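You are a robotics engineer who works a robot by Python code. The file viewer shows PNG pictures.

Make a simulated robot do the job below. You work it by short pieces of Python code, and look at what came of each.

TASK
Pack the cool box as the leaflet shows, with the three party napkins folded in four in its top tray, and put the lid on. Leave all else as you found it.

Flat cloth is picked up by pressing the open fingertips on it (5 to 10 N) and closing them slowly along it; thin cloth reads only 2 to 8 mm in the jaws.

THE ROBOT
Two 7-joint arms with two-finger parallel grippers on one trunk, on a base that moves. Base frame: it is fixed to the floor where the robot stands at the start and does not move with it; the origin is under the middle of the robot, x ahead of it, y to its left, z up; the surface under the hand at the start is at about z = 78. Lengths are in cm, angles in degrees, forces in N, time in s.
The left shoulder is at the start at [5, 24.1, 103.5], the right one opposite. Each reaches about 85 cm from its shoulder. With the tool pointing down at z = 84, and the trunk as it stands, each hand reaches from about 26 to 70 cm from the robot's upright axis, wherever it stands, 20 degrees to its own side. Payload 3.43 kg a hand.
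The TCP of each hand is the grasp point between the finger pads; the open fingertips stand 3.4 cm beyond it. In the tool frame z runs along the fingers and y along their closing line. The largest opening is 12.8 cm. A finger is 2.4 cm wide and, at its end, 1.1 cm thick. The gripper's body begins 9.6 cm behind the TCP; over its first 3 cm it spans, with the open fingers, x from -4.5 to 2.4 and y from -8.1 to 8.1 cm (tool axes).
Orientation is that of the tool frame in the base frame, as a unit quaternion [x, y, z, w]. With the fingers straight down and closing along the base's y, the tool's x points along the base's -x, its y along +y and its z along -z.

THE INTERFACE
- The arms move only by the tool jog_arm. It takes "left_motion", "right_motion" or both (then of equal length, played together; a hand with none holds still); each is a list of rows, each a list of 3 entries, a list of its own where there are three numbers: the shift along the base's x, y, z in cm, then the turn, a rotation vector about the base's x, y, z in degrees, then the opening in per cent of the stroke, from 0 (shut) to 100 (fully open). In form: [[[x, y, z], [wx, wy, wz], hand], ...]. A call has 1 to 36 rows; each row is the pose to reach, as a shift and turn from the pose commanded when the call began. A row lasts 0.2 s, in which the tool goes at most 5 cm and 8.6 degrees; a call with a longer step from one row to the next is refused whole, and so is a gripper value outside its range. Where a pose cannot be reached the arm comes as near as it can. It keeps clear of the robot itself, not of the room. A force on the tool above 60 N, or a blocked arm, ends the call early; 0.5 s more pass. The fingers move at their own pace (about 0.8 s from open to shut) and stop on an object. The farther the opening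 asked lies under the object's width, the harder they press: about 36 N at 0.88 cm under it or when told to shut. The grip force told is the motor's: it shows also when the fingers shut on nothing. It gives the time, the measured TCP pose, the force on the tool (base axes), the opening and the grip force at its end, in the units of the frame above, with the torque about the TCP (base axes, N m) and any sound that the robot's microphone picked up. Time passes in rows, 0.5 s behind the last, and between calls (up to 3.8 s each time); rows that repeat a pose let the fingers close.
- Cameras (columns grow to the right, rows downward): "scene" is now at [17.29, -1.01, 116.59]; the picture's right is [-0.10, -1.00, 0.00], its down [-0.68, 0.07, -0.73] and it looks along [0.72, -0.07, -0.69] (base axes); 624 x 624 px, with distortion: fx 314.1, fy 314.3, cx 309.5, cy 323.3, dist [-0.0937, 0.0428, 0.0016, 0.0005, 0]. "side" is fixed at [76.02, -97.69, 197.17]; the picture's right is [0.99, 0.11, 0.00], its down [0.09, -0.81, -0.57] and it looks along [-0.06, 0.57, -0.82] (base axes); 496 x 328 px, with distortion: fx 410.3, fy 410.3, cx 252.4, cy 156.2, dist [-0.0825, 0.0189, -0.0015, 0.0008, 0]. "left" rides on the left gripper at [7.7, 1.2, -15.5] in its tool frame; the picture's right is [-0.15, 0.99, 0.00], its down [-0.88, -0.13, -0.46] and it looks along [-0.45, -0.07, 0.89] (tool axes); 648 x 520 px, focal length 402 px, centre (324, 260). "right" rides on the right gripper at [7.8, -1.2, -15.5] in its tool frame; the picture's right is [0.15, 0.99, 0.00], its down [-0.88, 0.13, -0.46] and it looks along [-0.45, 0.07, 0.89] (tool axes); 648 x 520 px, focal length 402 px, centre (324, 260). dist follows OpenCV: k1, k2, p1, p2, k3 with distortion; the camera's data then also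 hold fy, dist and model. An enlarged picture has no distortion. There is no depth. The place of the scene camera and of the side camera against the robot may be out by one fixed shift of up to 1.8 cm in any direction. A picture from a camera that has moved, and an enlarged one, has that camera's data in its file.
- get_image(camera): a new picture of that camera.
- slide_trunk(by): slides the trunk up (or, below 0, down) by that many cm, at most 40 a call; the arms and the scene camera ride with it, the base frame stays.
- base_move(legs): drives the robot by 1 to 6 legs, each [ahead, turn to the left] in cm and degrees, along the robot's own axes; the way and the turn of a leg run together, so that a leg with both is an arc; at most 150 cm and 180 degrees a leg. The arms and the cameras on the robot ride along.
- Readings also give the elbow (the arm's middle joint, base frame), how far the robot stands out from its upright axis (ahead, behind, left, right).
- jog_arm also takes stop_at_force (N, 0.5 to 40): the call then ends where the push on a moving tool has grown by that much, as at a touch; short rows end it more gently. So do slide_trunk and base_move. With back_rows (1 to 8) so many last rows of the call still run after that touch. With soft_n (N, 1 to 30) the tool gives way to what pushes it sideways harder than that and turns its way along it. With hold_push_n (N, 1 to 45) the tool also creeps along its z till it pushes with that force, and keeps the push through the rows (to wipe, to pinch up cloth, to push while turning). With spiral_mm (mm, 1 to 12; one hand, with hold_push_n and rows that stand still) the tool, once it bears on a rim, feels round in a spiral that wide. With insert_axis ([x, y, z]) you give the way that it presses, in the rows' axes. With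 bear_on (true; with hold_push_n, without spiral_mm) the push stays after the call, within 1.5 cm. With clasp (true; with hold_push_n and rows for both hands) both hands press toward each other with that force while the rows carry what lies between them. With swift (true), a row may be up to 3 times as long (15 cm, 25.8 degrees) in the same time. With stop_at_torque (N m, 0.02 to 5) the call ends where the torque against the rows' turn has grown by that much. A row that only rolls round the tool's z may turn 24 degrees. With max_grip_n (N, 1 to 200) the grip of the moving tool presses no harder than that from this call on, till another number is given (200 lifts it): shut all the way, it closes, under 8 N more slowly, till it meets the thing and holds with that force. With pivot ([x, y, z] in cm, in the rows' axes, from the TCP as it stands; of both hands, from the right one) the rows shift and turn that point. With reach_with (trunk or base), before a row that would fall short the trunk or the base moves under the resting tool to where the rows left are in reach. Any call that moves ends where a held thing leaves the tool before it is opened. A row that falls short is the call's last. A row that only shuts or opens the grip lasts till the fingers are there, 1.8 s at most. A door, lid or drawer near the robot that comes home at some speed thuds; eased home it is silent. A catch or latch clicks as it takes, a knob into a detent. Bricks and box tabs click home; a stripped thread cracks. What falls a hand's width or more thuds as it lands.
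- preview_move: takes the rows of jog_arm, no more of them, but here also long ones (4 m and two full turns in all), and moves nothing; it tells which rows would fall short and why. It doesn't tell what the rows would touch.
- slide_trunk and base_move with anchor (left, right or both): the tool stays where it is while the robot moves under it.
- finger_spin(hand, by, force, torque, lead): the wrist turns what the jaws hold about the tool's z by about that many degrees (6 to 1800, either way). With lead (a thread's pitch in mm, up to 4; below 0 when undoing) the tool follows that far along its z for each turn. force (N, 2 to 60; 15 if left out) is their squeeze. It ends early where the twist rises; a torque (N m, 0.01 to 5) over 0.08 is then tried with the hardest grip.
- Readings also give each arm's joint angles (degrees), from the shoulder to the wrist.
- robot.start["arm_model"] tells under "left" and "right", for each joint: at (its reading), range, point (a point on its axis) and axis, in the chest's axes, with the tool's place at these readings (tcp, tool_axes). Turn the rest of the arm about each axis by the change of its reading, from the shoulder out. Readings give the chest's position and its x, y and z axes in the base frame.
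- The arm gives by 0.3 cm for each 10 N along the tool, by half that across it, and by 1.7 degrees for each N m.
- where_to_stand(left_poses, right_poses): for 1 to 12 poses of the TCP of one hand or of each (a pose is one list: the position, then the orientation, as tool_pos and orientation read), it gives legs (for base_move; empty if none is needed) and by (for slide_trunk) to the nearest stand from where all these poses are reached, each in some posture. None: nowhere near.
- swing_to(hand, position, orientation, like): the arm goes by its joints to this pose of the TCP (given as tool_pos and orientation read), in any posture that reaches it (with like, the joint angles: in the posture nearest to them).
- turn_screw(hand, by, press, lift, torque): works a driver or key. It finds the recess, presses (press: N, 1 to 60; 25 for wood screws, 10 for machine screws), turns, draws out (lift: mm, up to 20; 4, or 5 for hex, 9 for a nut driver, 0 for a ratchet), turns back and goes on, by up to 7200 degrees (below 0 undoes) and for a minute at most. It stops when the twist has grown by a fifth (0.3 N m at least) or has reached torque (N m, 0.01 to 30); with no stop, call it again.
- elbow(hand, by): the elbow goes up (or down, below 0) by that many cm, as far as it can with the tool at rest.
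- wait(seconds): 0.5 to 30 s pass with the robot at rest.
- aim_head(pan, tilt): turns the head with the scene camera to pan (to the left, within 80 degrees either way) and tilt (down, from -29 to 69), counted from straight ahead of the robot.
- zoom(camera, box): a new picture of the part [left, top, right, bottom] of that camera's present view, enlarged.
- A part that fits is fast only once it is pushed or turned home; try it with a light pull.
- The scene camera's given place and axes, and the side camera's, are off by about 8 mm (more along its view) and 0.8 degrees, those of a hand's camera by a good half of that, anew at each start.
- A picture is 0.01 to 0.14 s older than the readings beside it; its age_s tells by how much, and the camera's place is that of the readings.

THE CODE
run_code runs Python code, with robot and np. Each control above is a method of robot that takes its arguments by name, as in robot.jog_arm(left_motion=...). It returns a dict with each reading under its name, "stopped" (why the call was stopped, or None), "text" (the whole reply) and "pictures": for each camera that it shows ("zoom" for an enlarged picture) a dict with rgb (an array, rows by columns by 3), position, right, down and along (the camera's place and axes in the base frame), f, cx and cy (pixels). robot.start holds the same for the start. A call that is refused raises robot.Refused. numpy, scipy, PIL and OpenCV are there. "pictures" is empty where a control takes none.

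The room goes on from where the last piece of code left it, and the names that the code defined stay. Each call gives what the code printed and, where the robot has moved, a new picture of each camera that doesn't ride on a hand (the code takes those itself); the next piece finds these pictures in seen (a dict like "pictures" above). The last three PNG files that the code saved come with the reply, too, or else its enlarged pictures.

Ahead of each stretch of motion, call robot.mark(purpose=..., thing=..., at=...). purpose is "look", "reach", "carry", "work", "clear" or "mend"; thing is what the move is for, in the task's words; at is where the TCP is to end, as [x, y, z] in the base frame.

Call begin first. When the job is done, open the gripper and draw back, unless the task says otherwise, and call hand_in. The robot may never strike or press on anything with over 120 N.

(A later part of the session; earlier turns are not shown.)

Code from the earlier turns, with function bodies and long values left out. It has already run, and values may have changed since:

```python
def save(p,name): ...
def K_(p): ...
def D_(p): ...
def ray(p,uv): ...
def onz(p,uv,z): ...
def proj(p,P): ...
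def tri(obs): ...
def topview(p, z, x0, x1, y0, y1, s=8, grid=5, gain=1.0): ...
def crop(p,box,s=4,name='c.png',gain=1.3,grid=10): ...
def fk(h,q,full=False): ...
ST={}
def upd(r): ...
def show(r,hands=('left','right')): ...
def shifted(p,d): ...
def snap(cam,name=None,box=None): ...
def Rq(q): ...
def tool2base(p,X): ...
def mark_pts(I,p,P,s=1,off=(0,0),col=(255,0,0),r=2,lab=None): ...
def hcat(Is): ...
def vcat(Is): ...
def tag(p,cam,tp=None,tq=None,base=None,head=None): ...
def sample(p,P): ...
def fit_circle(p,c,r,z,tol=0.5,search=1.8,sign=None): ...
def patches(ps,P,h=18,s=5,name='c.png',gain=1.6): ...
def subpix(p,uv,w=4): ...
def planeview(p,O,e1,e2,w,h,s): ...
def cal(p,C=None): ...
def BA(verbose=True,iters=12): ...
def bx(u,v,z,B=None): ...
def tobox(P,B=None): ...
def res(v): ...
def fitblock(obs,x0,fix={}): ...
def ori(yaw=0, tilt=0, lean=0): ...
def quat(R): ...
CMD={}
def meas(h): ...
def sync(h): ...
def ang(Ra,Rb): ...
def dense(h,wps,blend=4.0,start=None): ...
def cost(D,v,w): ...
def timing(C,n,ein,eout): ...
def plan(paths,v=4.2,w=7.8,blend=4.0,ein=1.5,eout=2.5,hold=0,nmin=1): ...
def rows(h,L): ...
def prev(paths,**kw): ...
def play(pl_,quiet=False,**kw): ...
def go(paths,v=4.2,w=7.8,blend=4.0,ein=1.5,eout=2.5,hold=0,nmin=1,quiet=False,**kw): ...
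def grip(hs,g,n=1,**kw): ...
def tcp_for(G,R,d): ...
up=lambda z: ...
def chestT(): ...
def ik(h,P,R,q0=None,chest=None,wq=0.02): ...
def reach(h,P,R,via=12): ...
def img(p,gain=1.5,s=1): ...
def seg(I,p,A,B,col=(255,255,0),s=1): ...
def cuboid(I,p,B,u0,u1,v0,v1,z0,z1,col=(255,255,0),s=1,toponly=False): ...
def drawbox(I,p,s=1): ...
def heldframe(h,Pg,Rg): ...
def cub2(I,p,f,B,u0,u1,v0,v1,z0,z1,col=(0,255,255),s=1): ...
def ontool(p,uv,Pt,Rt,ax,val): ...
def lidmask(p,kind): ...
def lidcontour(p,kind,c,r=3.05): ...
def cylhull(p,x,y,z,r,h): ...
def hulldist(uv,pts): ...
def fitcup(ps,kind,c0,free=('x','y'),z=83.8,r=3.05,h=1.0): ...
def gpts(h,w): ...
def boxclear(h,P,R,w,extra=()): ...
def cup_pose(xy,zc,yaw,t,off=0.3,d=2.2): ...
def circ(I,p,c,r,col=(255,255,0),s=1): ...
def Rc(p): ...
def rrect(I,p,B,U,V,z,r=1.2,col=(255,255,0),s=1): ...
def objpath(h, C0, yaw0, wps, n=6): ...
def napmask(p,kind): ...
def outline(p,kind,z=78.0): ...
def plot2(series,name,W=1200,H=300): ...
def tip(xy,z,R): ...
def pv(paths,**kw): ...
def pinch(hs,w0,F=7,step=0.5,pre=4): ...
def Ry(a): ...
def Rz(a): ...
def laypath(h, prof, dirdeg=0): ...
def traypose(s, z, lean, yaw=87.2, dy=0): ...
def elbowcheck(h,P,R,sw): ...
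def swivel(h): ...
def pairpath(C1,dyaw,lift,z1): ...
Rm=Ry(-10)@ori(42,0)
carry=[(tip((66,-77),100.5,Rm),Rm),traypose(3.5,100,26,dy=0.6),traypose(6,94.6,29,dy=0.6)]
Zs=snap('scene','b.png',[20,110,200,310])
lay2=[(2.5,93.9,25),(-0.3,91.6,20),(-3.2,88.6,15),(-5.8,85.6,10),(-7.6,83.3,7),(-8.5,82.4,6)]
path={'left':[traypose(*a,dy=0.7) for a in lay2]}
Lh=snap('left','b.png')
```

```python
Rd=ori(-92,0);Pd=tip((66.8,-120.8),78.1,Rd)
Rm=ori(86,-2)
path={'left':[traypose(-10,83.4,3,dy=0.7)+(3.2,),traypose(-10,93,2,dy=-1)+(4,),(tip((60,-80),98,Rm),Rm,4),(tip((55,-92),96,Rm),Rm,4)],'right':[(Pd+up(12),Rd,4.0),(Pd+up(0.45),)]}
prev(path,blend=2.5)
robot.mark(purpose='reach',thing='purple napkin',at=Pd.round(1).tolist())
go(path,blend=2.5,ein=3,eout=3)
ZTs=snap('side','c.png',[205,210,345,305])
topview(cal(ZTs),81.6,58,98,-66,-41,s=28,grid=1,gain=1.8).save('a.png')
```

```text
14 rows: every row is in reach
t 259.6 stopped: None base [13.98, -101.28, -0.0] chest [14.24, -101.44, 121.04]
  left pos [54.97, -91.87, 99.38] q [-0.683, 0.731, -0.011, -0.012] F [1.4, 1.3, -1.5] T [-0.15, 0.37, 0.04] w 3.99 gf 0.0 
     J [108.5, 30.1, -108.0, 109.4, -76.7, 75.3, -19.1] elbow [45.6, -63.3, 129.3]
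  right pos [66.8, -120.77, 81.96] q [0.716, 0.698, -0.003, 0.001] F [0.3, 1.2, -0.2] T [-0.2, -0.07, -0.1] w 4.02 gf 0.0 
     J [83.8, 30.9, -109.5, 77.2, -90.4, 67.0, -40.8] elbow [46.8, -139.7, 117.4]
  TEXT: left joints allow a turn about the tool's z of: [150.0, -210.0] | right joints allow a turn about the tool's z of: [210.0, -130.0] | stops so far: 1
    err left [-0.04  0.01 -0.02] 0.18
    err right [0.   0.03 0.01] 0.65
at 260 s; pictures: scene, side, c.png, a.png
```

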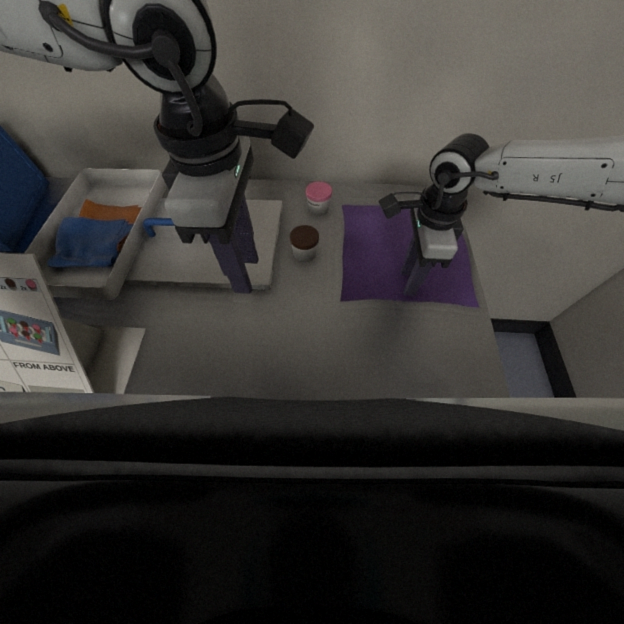

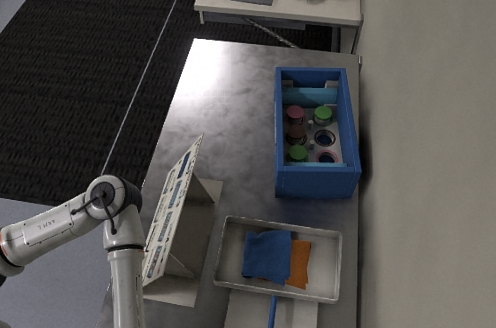

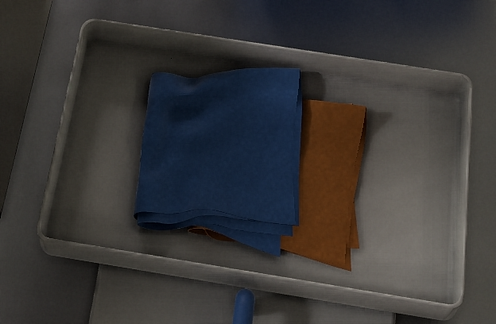

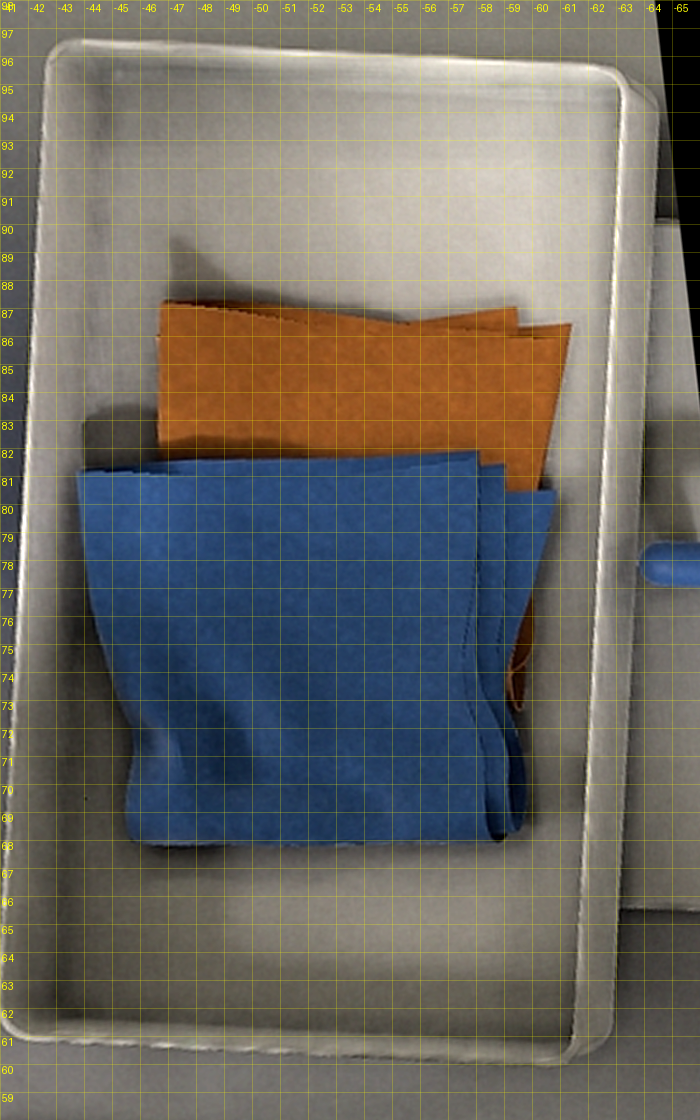

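```python
robot.mark(purpose='work',thing='purple napkin',at=(Pd+[-24,2,-0.1]).round(1).tolist())
P0=CMD['right'][0].copy()
L=plan({'right':[(P0+[-24,2.0,0],)]},v=1.7,ein=2,eout=2.5)['right']
r=play({'right':[[P0,Rd,4.0]]*3+L},hold_push_n=6)
Rh_=snap('right','a.png');Zs=snap('scene','b.png',[300,220,520,410])
```

```text
t 263.8 stopped: None base [13.98, -101.28, -0.0] chest [14.22, -101.42, 121.05]
  right pos [42.92, -118.72, 81.53] q [0.716, 0.698, -0.001, 0.001] F [1.9, 0.8, 6.7] T [-0.05, 0.21, 0.04] w 4.02 gf 0.1 
     J [80.3, 46.3, -116.7, 130.3, -118.2, 69.9, 2.6] elbow [41.7, -146.6, 116.4]
  TEXT: right joints allow a turn about the tool's z of: [180.0, -190.0] | stops so far: 1
    err right [0. 0. 0.] 0.0
at 264 s; pictures: scene, side, a.png, b.png
```

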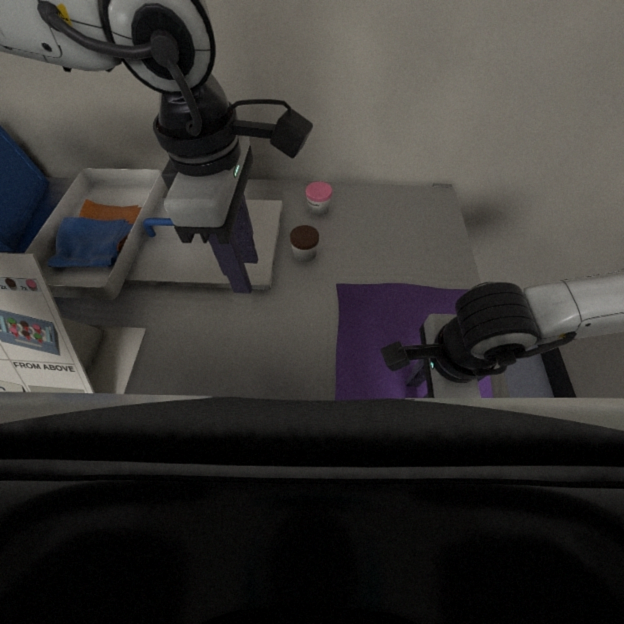

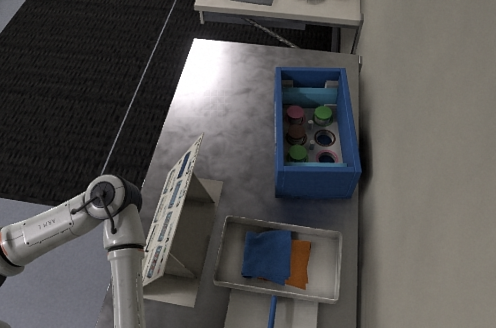

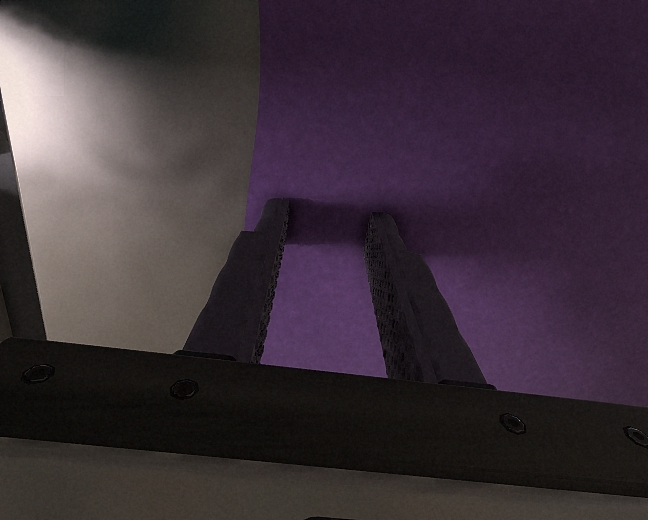

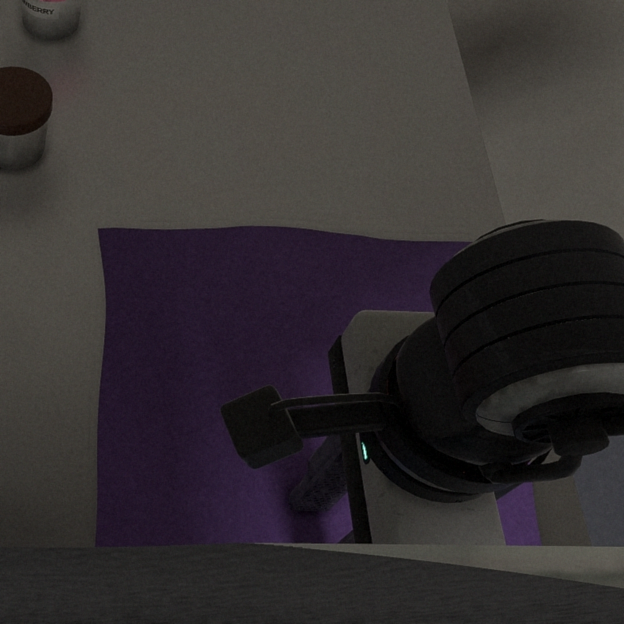

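```python
BY=-2.0;BC=np.array([52.3,-119.4]);bv=Rz(BY)[:2,1]
Rl=ori(90+BY,-4);Rr=ori(-90+BY,-4);Pl=tip(BC+10.2*bv,78.1,Rl);Pr=tip(BC-10.2*bv,78.1,Rr)
P0=CMD['right'][0].copy()
path={'left':[(Pl+[0,5,14],Rl,4.0),(Pl+up(7),)],'right':[(P0+up(5),Rd,4.0),(Pr+up(8),Rr,4.0),(Pr+up(7),)]}
prev(path,blend=2);print(pv({'left':path['left']+[(Pl,)],'right':path['right']+[(Pr,)]}))
pl_=plan(path,blend=2)
print([round(float(a[0][1]-b[0][1]),1) for a,b in zip(pl_['left'],pl_['right'])])
robot.mark(purpose='reach',thing='purple napkin',at=Pl.round(1).tolist())
play(pl_);sync('right')
Lh=snap('left');Rh_=snap('right')
hcat([topview(cal(p),78,34,70,-138,-100,s=17,grid=2,gain=1.8) for p in(Lh,Rh_)]).save('a.png')
```

```text
7 rows: every row is in reach
(5, 'every row is in reach')
[25.1, 22.2, 21.2, 20.5, 20.8, 21.2, 20.9]
t 265.7 stopped: None base [13.98, -101.28, -0.0] chest [14.24, -101.44, 121.1]
  left pos [52.71, -108.96, 88.44] q [-0.694, 0.719, -0.021, -0.026] F [1.7, 0.7, 1.3] T [-0.08, 0.33, 0.04] w 3.99 gf 0.1 
     J [94.5, -0.9, -111.5, 89.4, -84.3, 64.8, -4.1] elbow [50.1, -79.5, 122.8]
  right pos [51.81, -129.91, 88.27] q [0.721, 0.692, 0.025, -0.024] F [-1.4, -0.7, -0.3] T [0.04, -0.25, 0.06] w 4.02 gf 0.1 
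     J [92.4, 67.4, -111.4, 119.5, -96.5, 69.6, -35.0] elbow [33.2, -153.4, 120.9]
  TEXT: left joints allow a turn about the tool's z of: [160.0, -180.0] | right joints allow a turn about the tool's z of: [200.0, -130.0] | stops so far: 1
    err left [ 0.05  0.01 -0.05] 0.39
    err right [-0.13 -0.08 -0.22] 0.35
at 266 s; pictures: scene, side, a.png
```

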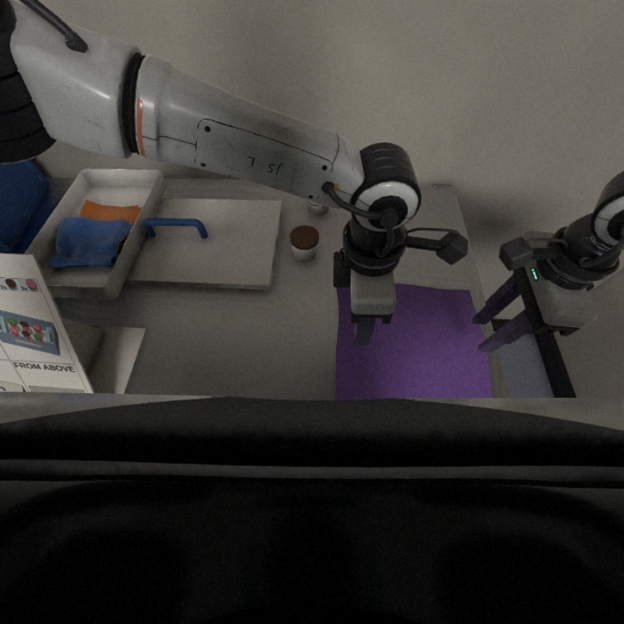

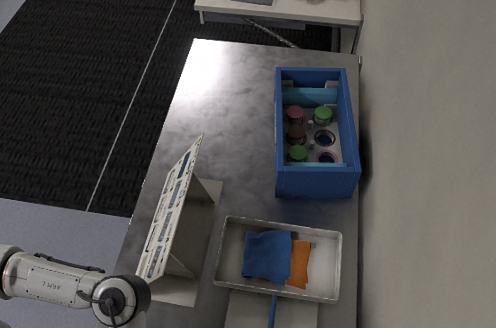

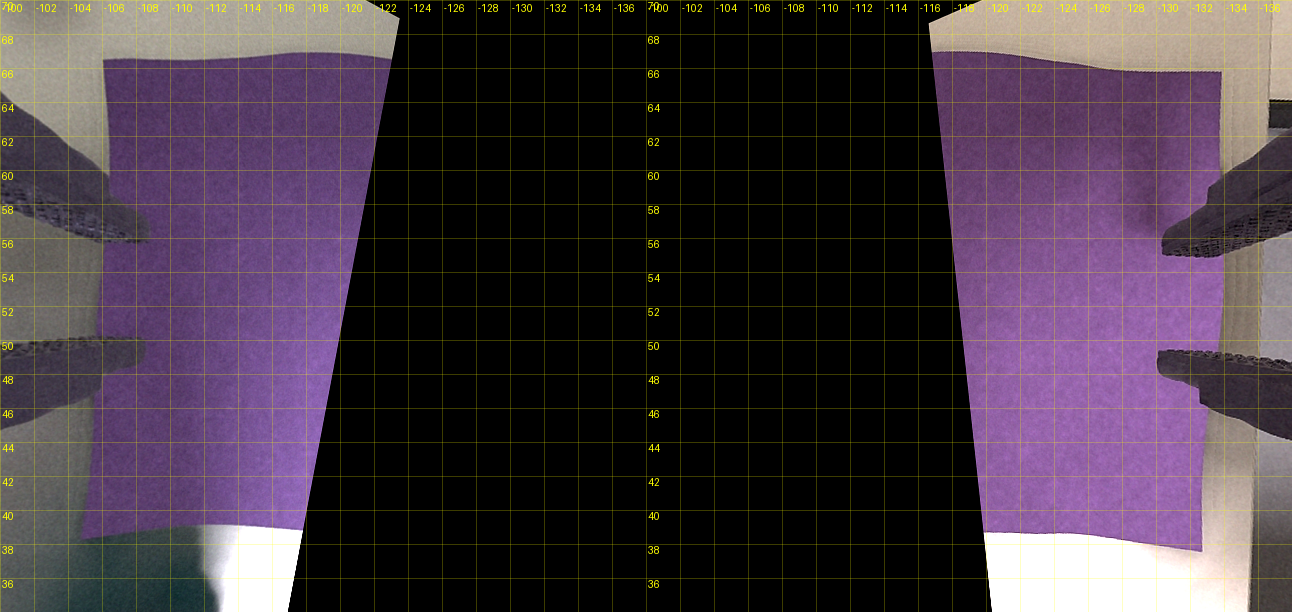

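```python
go({'left':[(Pl+up(0.45),Rl,4.0)],'right':[(Pr+up(0.45),Rr,4.0)]},v=2.6,quiet=True)
robot.mark(purpose='work',thing='purple napkin',at=Pl.round(1).tolist())
r=pinch(['left','right'],4.0,F=8.5,step=0.45,pre=5)
Lh=snap('left');Rh_=snap('right');hcat([img(Lh,1.5),img(Rh_,1.5)]).save('b.png')
if all(0.1<ST[h+'_gripper_width']<0.5 for h in('left','right')):
    path=pairpath((45,-101),2.0,14.5,14.0);prev(path,blend=2.5)
    go(path,v=2.2,blend=2.5,eout=4);sync('left');sync('right')
    Lh=snap('left');Rh_=snap('right');hcat([img(Lh,1.3),img(Rh_,1.3)]).save('a.png');snap('scene','c.png',[190,270,440,410]);
```

```text
t 275.8 stopped: None base [13.98, -101.28, -0.0] chest [14.14, -101.38, 121.11]
  left pos [52.74, -109.05, 81.56] q [-0.694, 0.719, -0.025, -0.024] F [3.0, -0.1, 9.0] T [0.32, 0.33, -0.05] w 0.18 gf 36.4 
     J [86.9, -3.4, -116.7, 84.1, -90.3, 59.4, -4.2] elbow [49.9, -80.7, 118.5]
  right pos [51.97, -129.67, 81.58] q [0.718, 0.696, 0.025, -0.022] F [0.7, 0.8, 9.1] T [-0.13, 0.35, -0.04] w 0.18 gf 35.9 
     J [83.2, 62.9, -113.6, 113.6, -103.6, 61.3, -33.9] elbow [35.0, -152.2, 118.5]
  TEXT: left joints allow a turn about the tool's z of: [160.0, -170.0] | right joints allow a turn about the tool's z of: [210.0, -140.0] | stops so far: 1
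    err left [0. 0. 0.] 0.0
    err right [0. 0. 0.] 0.0
10 rows: every row is in reach
t 279.9 stopped: None base [13.98, -101.28, -0.0] chest [14.24, -101.44, 120.96]
  left pos [44.99, -90.61, 95.25] q [0.708, -0.706, 0.02, 0.025] F [0.5, -3.0, 0.5] T [0.43, -0.1, 0.02] w 0.18 gf 36.0 
     J [107.0, 36.0, -112.1, 131.6, -87.1, 68.4, 2.3] elbow [44.3, -60.4, 127.9]
  right pos [44.97, -111.36, 95.14] q [0.707, 0.707, 0.023, -0.025] F [-0.2, -0.9, 0.2] T [0.44, -0.04, -0.09] w 0.18 gf 35.9 
     J [96.7, 37.4, -101.8, 131.7, -91.3, 76.8, 4.1] elbow [45.2, -142.7, 123.6]
  TEXT: left joints allow a turn about the tool's z of: [170.0, -170.0] | right joints allow a turn about the tool's z of: [160.0, -170.0] | stops so far: 1
    err left [-0.03  0.07 -0.31] 0.67
    err right [-0.01 -0.04 -0.44] 0.41
at 280 s; pictures: scene, side, b.png, a.png, c.png
```

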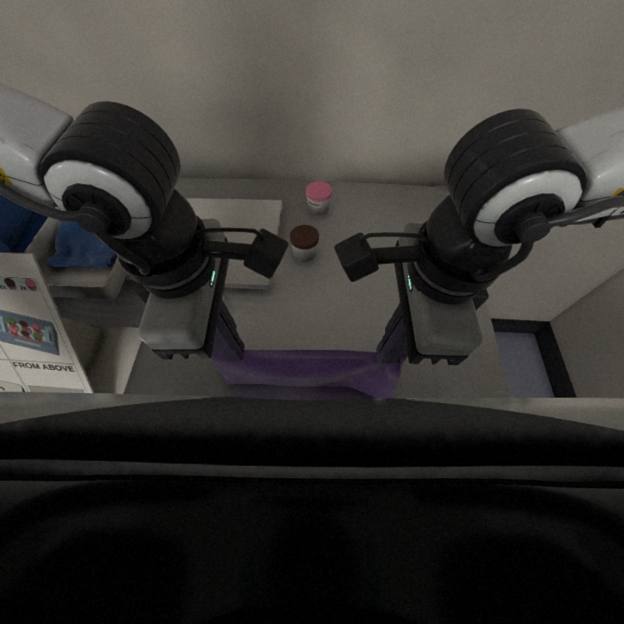

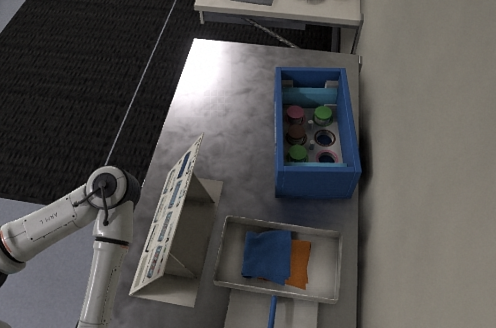

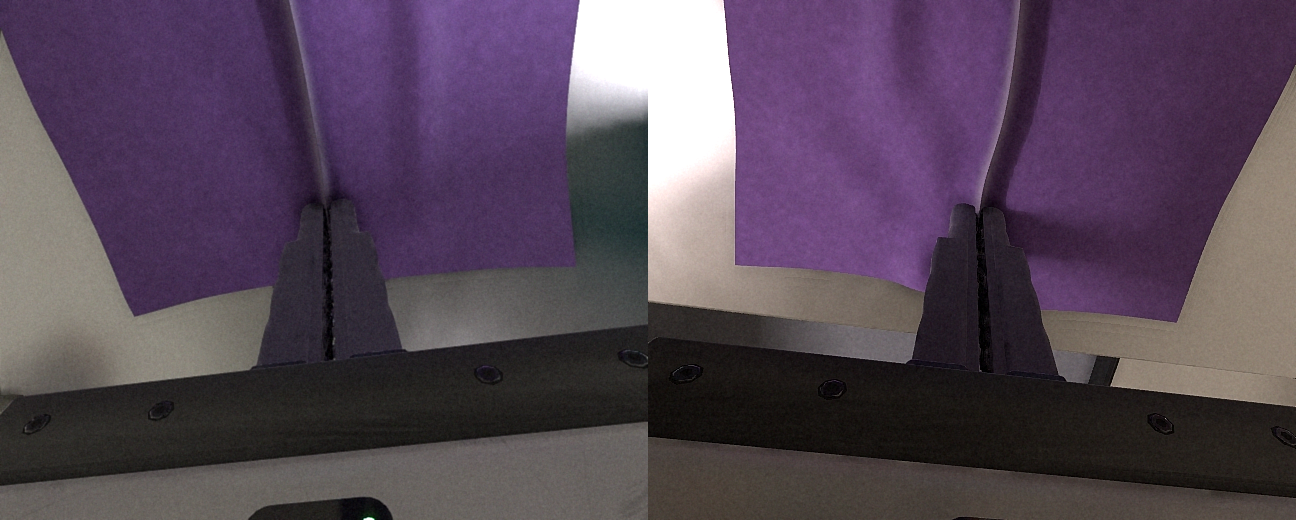

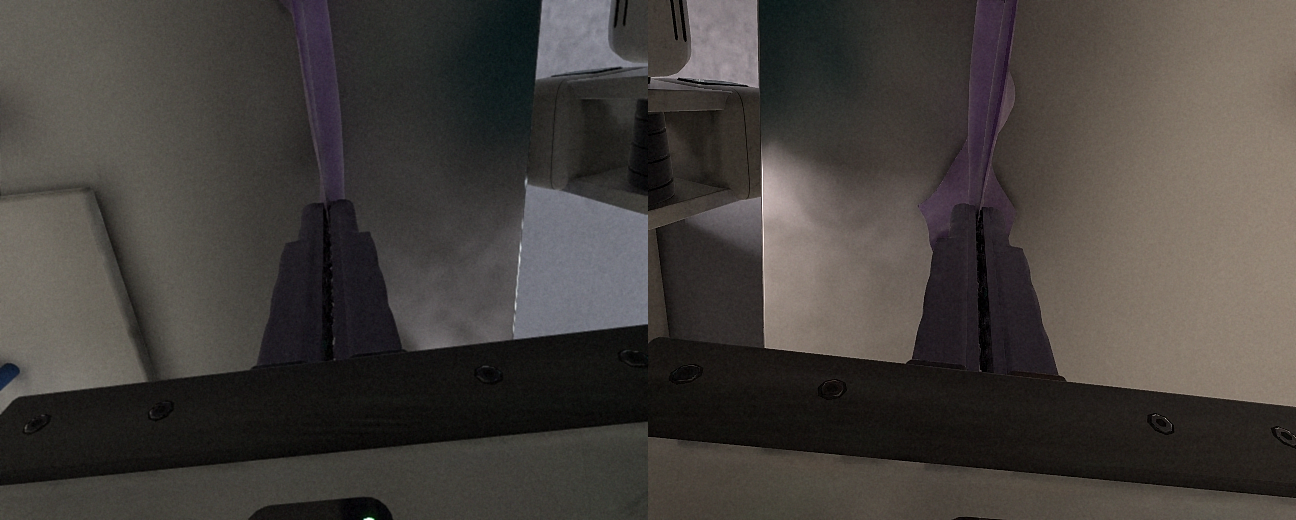

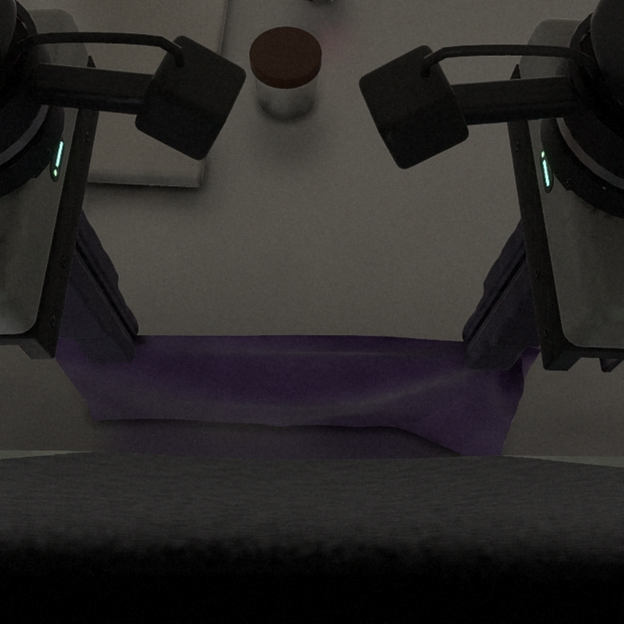

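```python
prof=[(0.3,90.2,0),(3.8,88.7,4),(7.5,85.6,9),(11,82.2,14),(13.7,79.9,18),(14.7,78.95,20)]
LP={h:laypath(h,prof) for h in('left','right')}
prev(LP)
robot.mark(purpose='work',thing='purple napkin',at=LP['left'][-1][0].round(1).tolist())
go(LP,v=1.3,w=3,blend=1.2)
snap('scene','c.png',[200,270,420,410])
robot.mark(purpose='clear',thing='purple napkin',at=[60,-92,90])
grip(['left','right'],2.0,quiet=True)
PL0,PR0=CMD['left'][0].copy(),CMD['right'][0].copy()
path={'left':[(PL0+[1.8,0,5],None,2.2),([56,-96,95],ori(45,0),5),([54,-101,92],ori(0,0),5)],'right':[(PR0+[2,-1,5],None,2.4),([62,-122,96],ori(-70,5),5),([64,-126,100],ori(-35,12),7)]}
prev(path,blend=2);go(path,blend=2)
Lh=snap('left');Zs=snap('scene','b.png',[200,270,420,410])
topview(cal(Lh),78.2,40,66,-120,-82,s=24,grid=1,gain=1.9).save('a.png')
```

```text
7 rows: every row is in reach
t 284.5 stopped: None base [13.98, -101.28, -0.0] chest [14.23, -101.44, 121.09]
  left pos [60.81, -90.65, 82.06] q [0.7, -0.692, -0.099, 0.146] F [0.4, -1.0, -0.9] T [0.1, 0.14, -0.07] w 0.18 gf 35.5 
     J [82.2, 16.7, -110.8, 64.1, -68.9, 77.4, -47.1] elbow [48.9, -70.0, 116.3]
  right pos [60.67, -111.4, 82.11] q [0.698, 0.694, -0.096, -0.144] F [-0.4, 0.2, 0.2] T [0.0, -0.13, -0.03] w 0.18 gf 36.3 
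     J [77.8, 18.3, -102.1, 65.5, -76.7, 81.2, -44.5] elbow [48.7, -133.2, 114.3]
  TEXT: left joints allow a turn about the tool's z of: [120.0, -230.0] | right joints allow a turn about the tool's z of: [220.0, -120.0] | stops so far: 1
    err left [-0.04 -0.04 -0.07] 0.53
    err right [-0.16 -0.04 -0.02] 0.7
15 rows: every row is in reach
t 288.6 stopped: None base [13.98, -101.28, -0.0] chest [14.24, -101.43, 121.03]
  left pos [53.95, -101.06, 91.94] q [0.004, 1.0, 0.0, -0.003] F [1.2, 1.2, -0.2] T [-0.26, 0.18, 0.07] w 4.89 gf 0.1 
     J [96.6, 12.1, -107.2, 99.1, -85.6, 73.4, -95.3] elbow [49.7, -72.5, 124.0]
  right pos [63.93, -126.0, 100.0] q [0.299, 0.948, -0.029, 0.101] F [-0.3, -0.7, -1.2] T [0.02, 0.05, -0.15] w 6.99 gf 0.1 
     J [102.7, 47.5, -102.6, 104.4, -94.7, 84.9, -87.9] elbow [41.4, -146.9, 125.5]
  TEXT: left joints allow a turn about the tool's z of: [70.0, -270.0] | right joints allow a turn about the tool's z of: [260.0, -80.0] | stops so far: 1
    err left [-0.05 -0.06 -0.06] 0.57
    err right [-0.07  0.    0.  ] 0.32
at 289 s; pictures: scene, side, c.png, b.png, a.png
```

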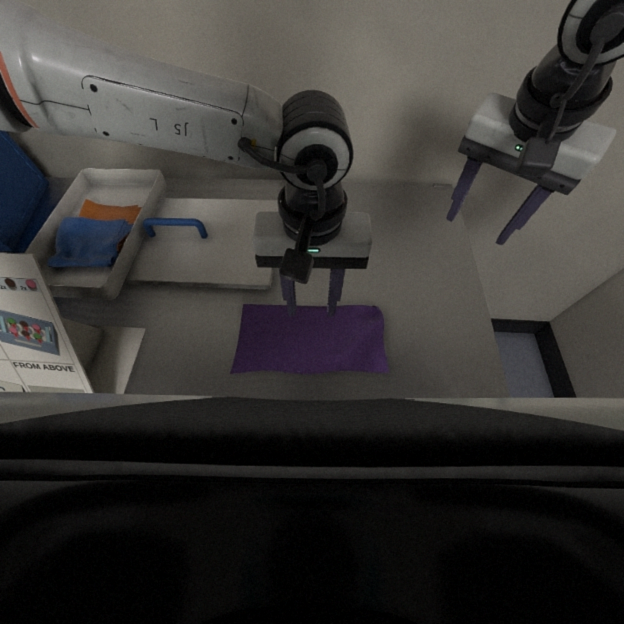

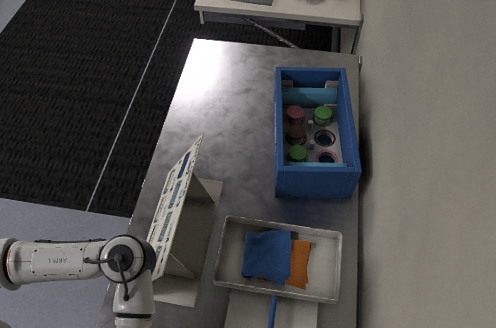

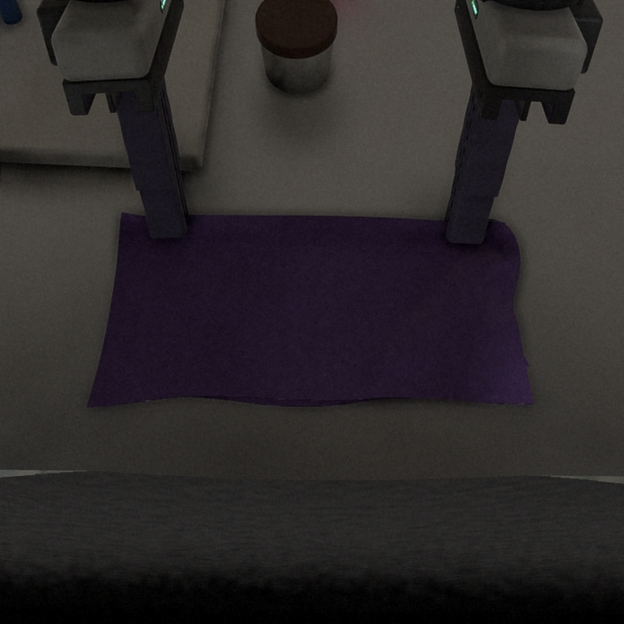

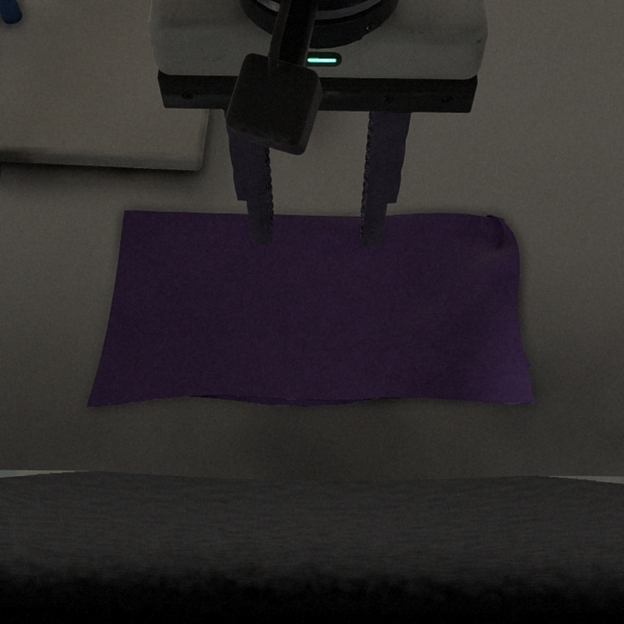

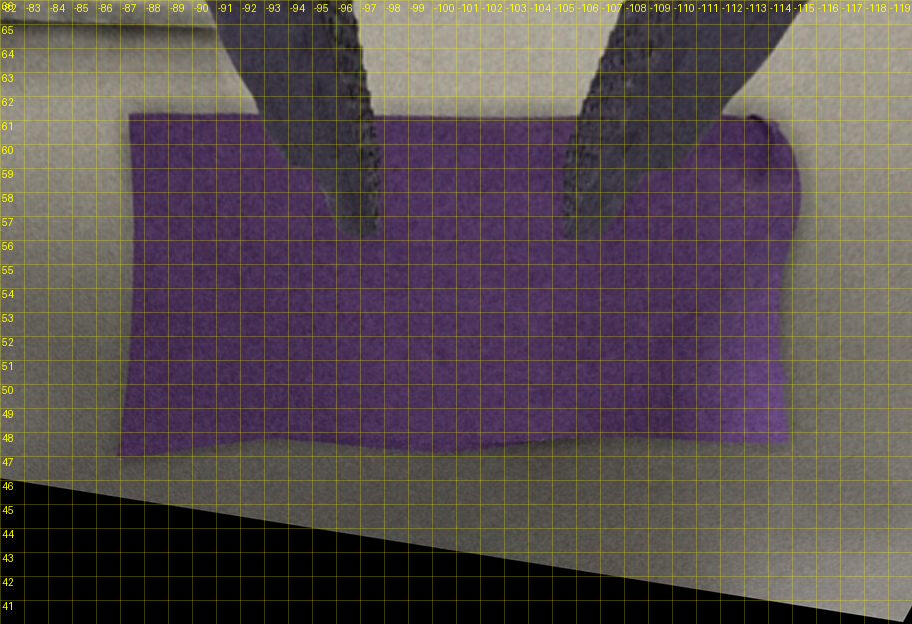

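```python
img(snap('scene',None,[335,285,415,385]),2.6).save('a.png')
img(snap('left',None,[100,80,280,310]),2.4).save('b.png')
img(snap('right'),1.8).save('c.png')
```

```text
at 289 s; pictures: a.png, b.png, c.png
```

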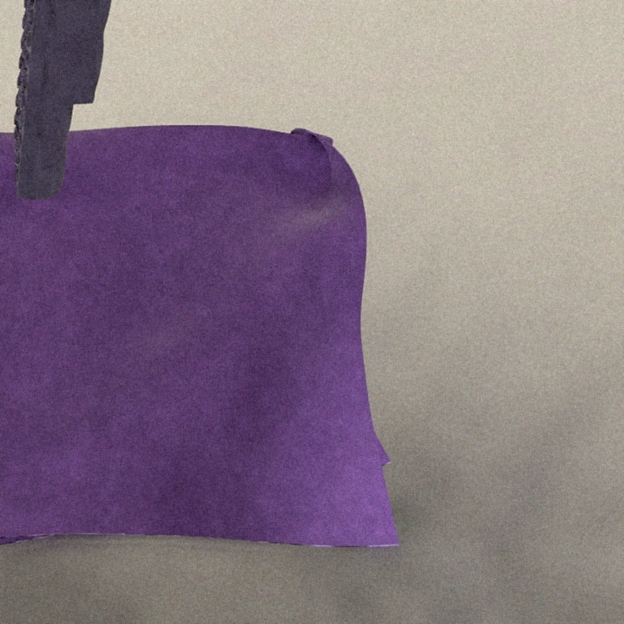

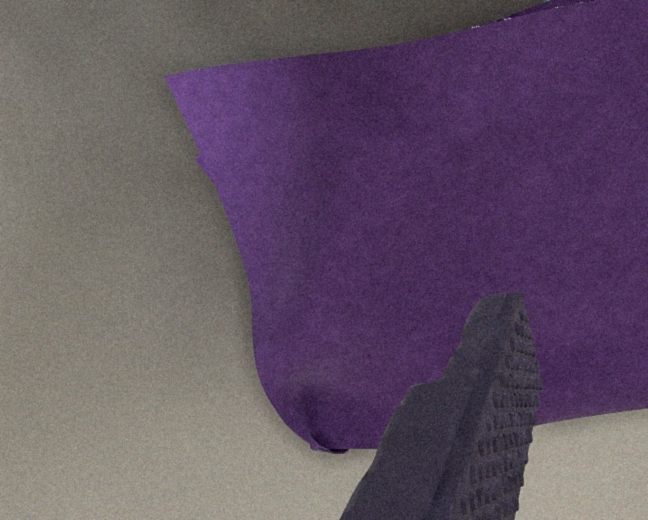

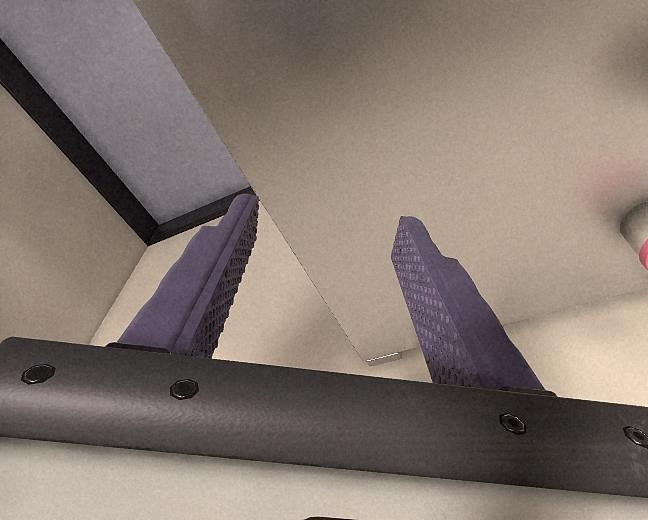

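```python
R2f=ori(-1.5,0);P2=tip((54.4,-101.1),78.2,R2f)
robot.mark(purpose='work',thing='purple napkin',at=P2.round(1).tolist())
go({'left':[(P2+up(0.45),R2f,5.0)]},v=2.8,quiet=True)
r=pinch(['left'],5.0,F=8.5,step=0.53,pre=4)
Lh=snap('left');img(Lh,1.8).save('a.png')
if 0.22<ST['left_gripper_width']<0.6:
    robot.mark(purpose='carry',thing='purple napkin',at=[80,-54,97])
    PL0=CMD['left'][0].copy()
    go({'left':[(PL0+[0,0,14],),(PL0+[1,4,20],)]},v=2.0)
    sync('left')
    img(snap('left'),1.8).save('b.png');img(snap('scene',None,[200,230,380,400]),2).save('c.png')
```

```text
t 295.1 stopped: None base [13.98, -101.28, -0.0] chest [14.18, -101.44, 121.03]
  left pos [54.4, -101.25, 81.54] q [0.012, 1.0, -0.004, 0.001] F [2.2, -0.5, 8.3] T [0.13, 0.37, -0.04] w 0.18 gf 35.5 
     J [85.5, 8.9, -114.1, 91.5, -95.7, 64.9, -96.8] elbow [49.8, -74.2, 117.8]
  TEXT: left joints allow a turn about the tool's z of: [70.0, -270.0] | stops so far: 1
    err left [0. 0. 0.] 0.0
at 295 s; pictures: scene, side, a.png
```

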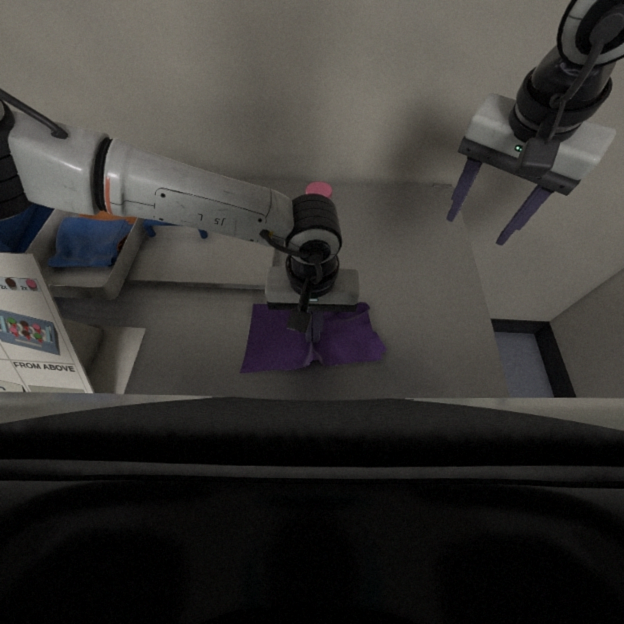

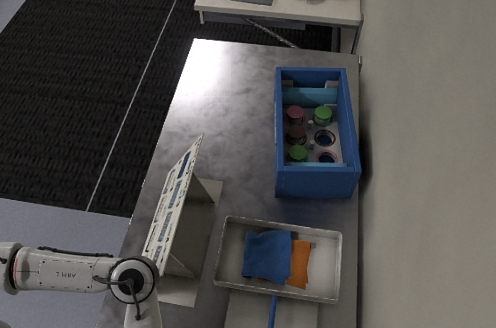

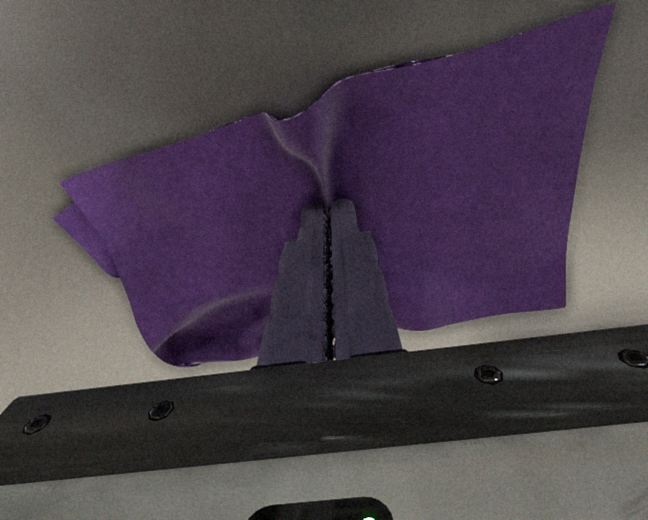

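```python
img(snap('left',None,[200,40,440,240]),2.2).save('a.png')
img(snap('scene',None,[235,270,395,400]),2.6).save('b.png')
topview(cal(Lh),78.2,42,66,-118,-84,s=26,grid=1,gain=1.9).save('c.png')
```

```text
at 295 s; pictures: a.png, b.png, c.png
```

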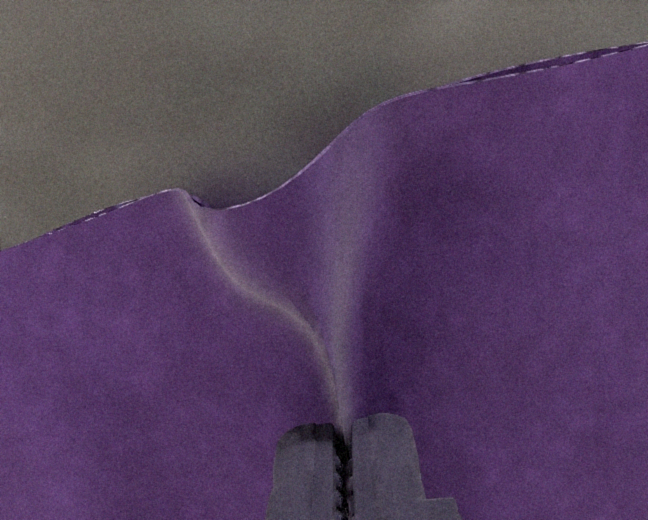

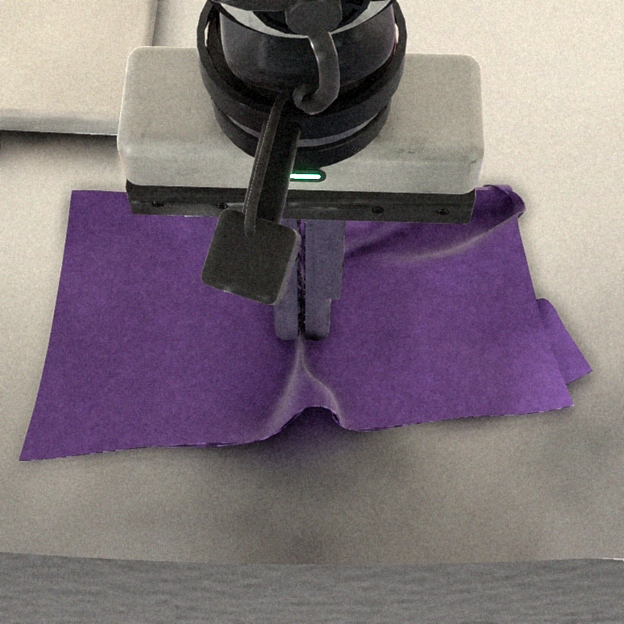

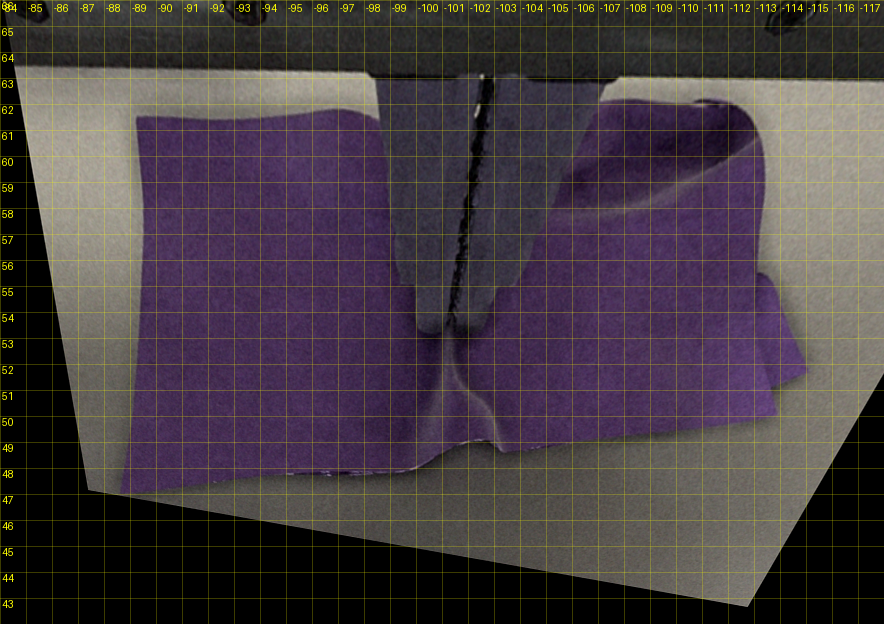

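```python
robot.mark(purpose='carry',thing='purple napkin',at=[80,-54,97])
PL0=CMD['left'][0].copy()
go({'left':[(PL0+[0,0,5.5],)]},v=1.2,ein=1,eout=1.5)
img(snap('left'),1.8).save('a.png');img(snap('scene',None,[235,270,395,400]),2.4).save('b.png')
```

```text
t 296.7 stopped: None base [13.98, -101.28, -0.0] chest [14.24, -101.44, 121.03]
  left pos [54.37, -101.06, 86.57] q [0.011, 1.0, -0.003, -0.001] F [1.3, -0.9, -2.5] T [0.1, 0.17, -0.18] w 0.18 gf 36.1 
     J [90.6, 10.9, -110.5, 95.9, -91.4, 69.4, -96.6] elbow [49.9, -73.1, 120.6]
  TEXT: left joints allow a turn about the tool's z of: [70.0, -270.0] | stops so far: 1
    err left [-0.03  0.19 -0.47] 0.28
at 297 s; pictures: scene, side, a.png, b.png
```

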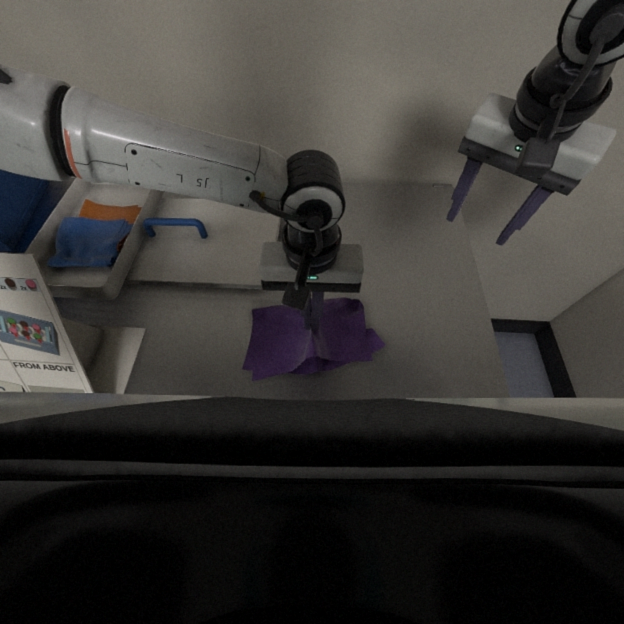

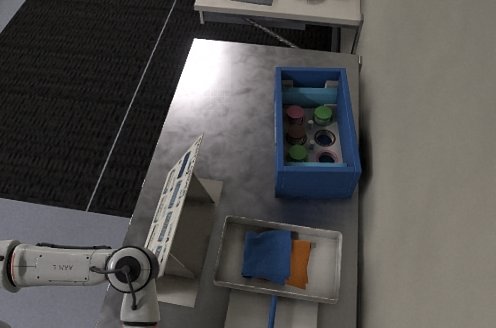

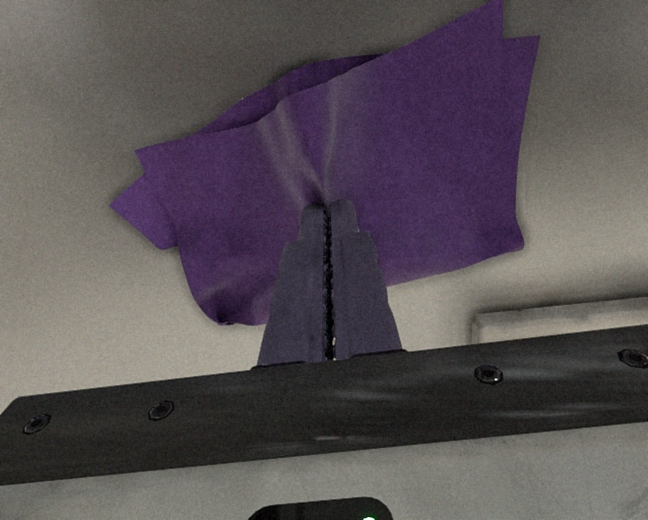

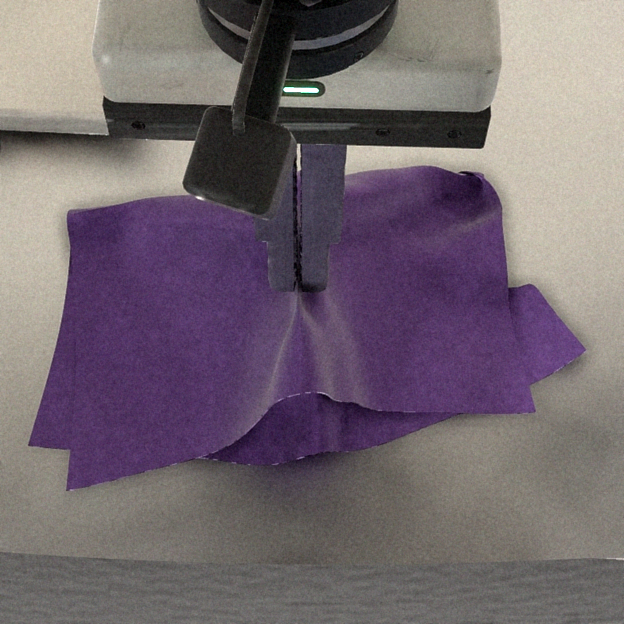

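```python
sync('left')
robot.mark(purpose='mend',thing='purple napkin',at=[54.4,-101.1,82])
R_=CMD['left'][1];Pb=np.array([54.2,-101.1,81.75])
go({'left':[(Pb,)]},v=1.2,ein=1,eout=1.5,quiet=True)
play({'left':[[Pb,R_,w] for w in(1.5,3,4.5,6.0)]},quiet=True)
go({'left':[(Pb+up(4),),([56,-96,92],ori(45,-2),4.5),([60,-91,92],ori(90,-4),3.5)],'right':[([62,-118,94],ori(-70,0),4),([60.5,-113,92],ori(-90,-4),3.5)]},blend=2)
Lh=snap('left');Rh_=snap('right');Zs=snap('scene',None,[225,275,405,400]);img(Zs,2.4).save('b.png')
hcat([topview(cal(p),78.2,42,68,-120,-84,s=18,grid=1,gain=1.9) for p in(Lh,Rh_)]).save('a.png')
```

```text
t 303.3 stopped: None base [13.98, -101.28, -0.0] chest [14.23, -101.45, 121.17]
  left pos [59.98, -91.04, 91.95] q [-0.705, 0.708, -0.025, -0.025] F [0.7, -1.1, -0.9] T [0.09, 0.0, -0.03] w 3.51 gf 0.1 
     J [96.7, 29.4, -109.0, 98.1, -84.6, 70.0, -23.8] elbow [46.9, -63.6, 123.8]
  right pos [60.41, -113.0, 91.99] q [0.706, 0.708, 0.026, -0.023] F [0.9, -0.3, -0.6] T [0.04, 0.14, 0.0] w 3.45 gf 0.2 
     J [91.6, 33.1, -102.3, 98.8, -88.9, 74.7, -24.6] elbow [46.5, -140.7, 121.5]
  TEXT: left joints allow a turn about the tool's z of: [140.0, -210.0] | right joints allow a turn about the tool's z of: [190.0, -140.0] | stops so far: 1
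    err left [-0.02 -0.04 -0.05] 0.25
    err right [-0.09  0.   -0.01] 0.29
at 303 s; pictures: scene, side, b.png, a.png
```

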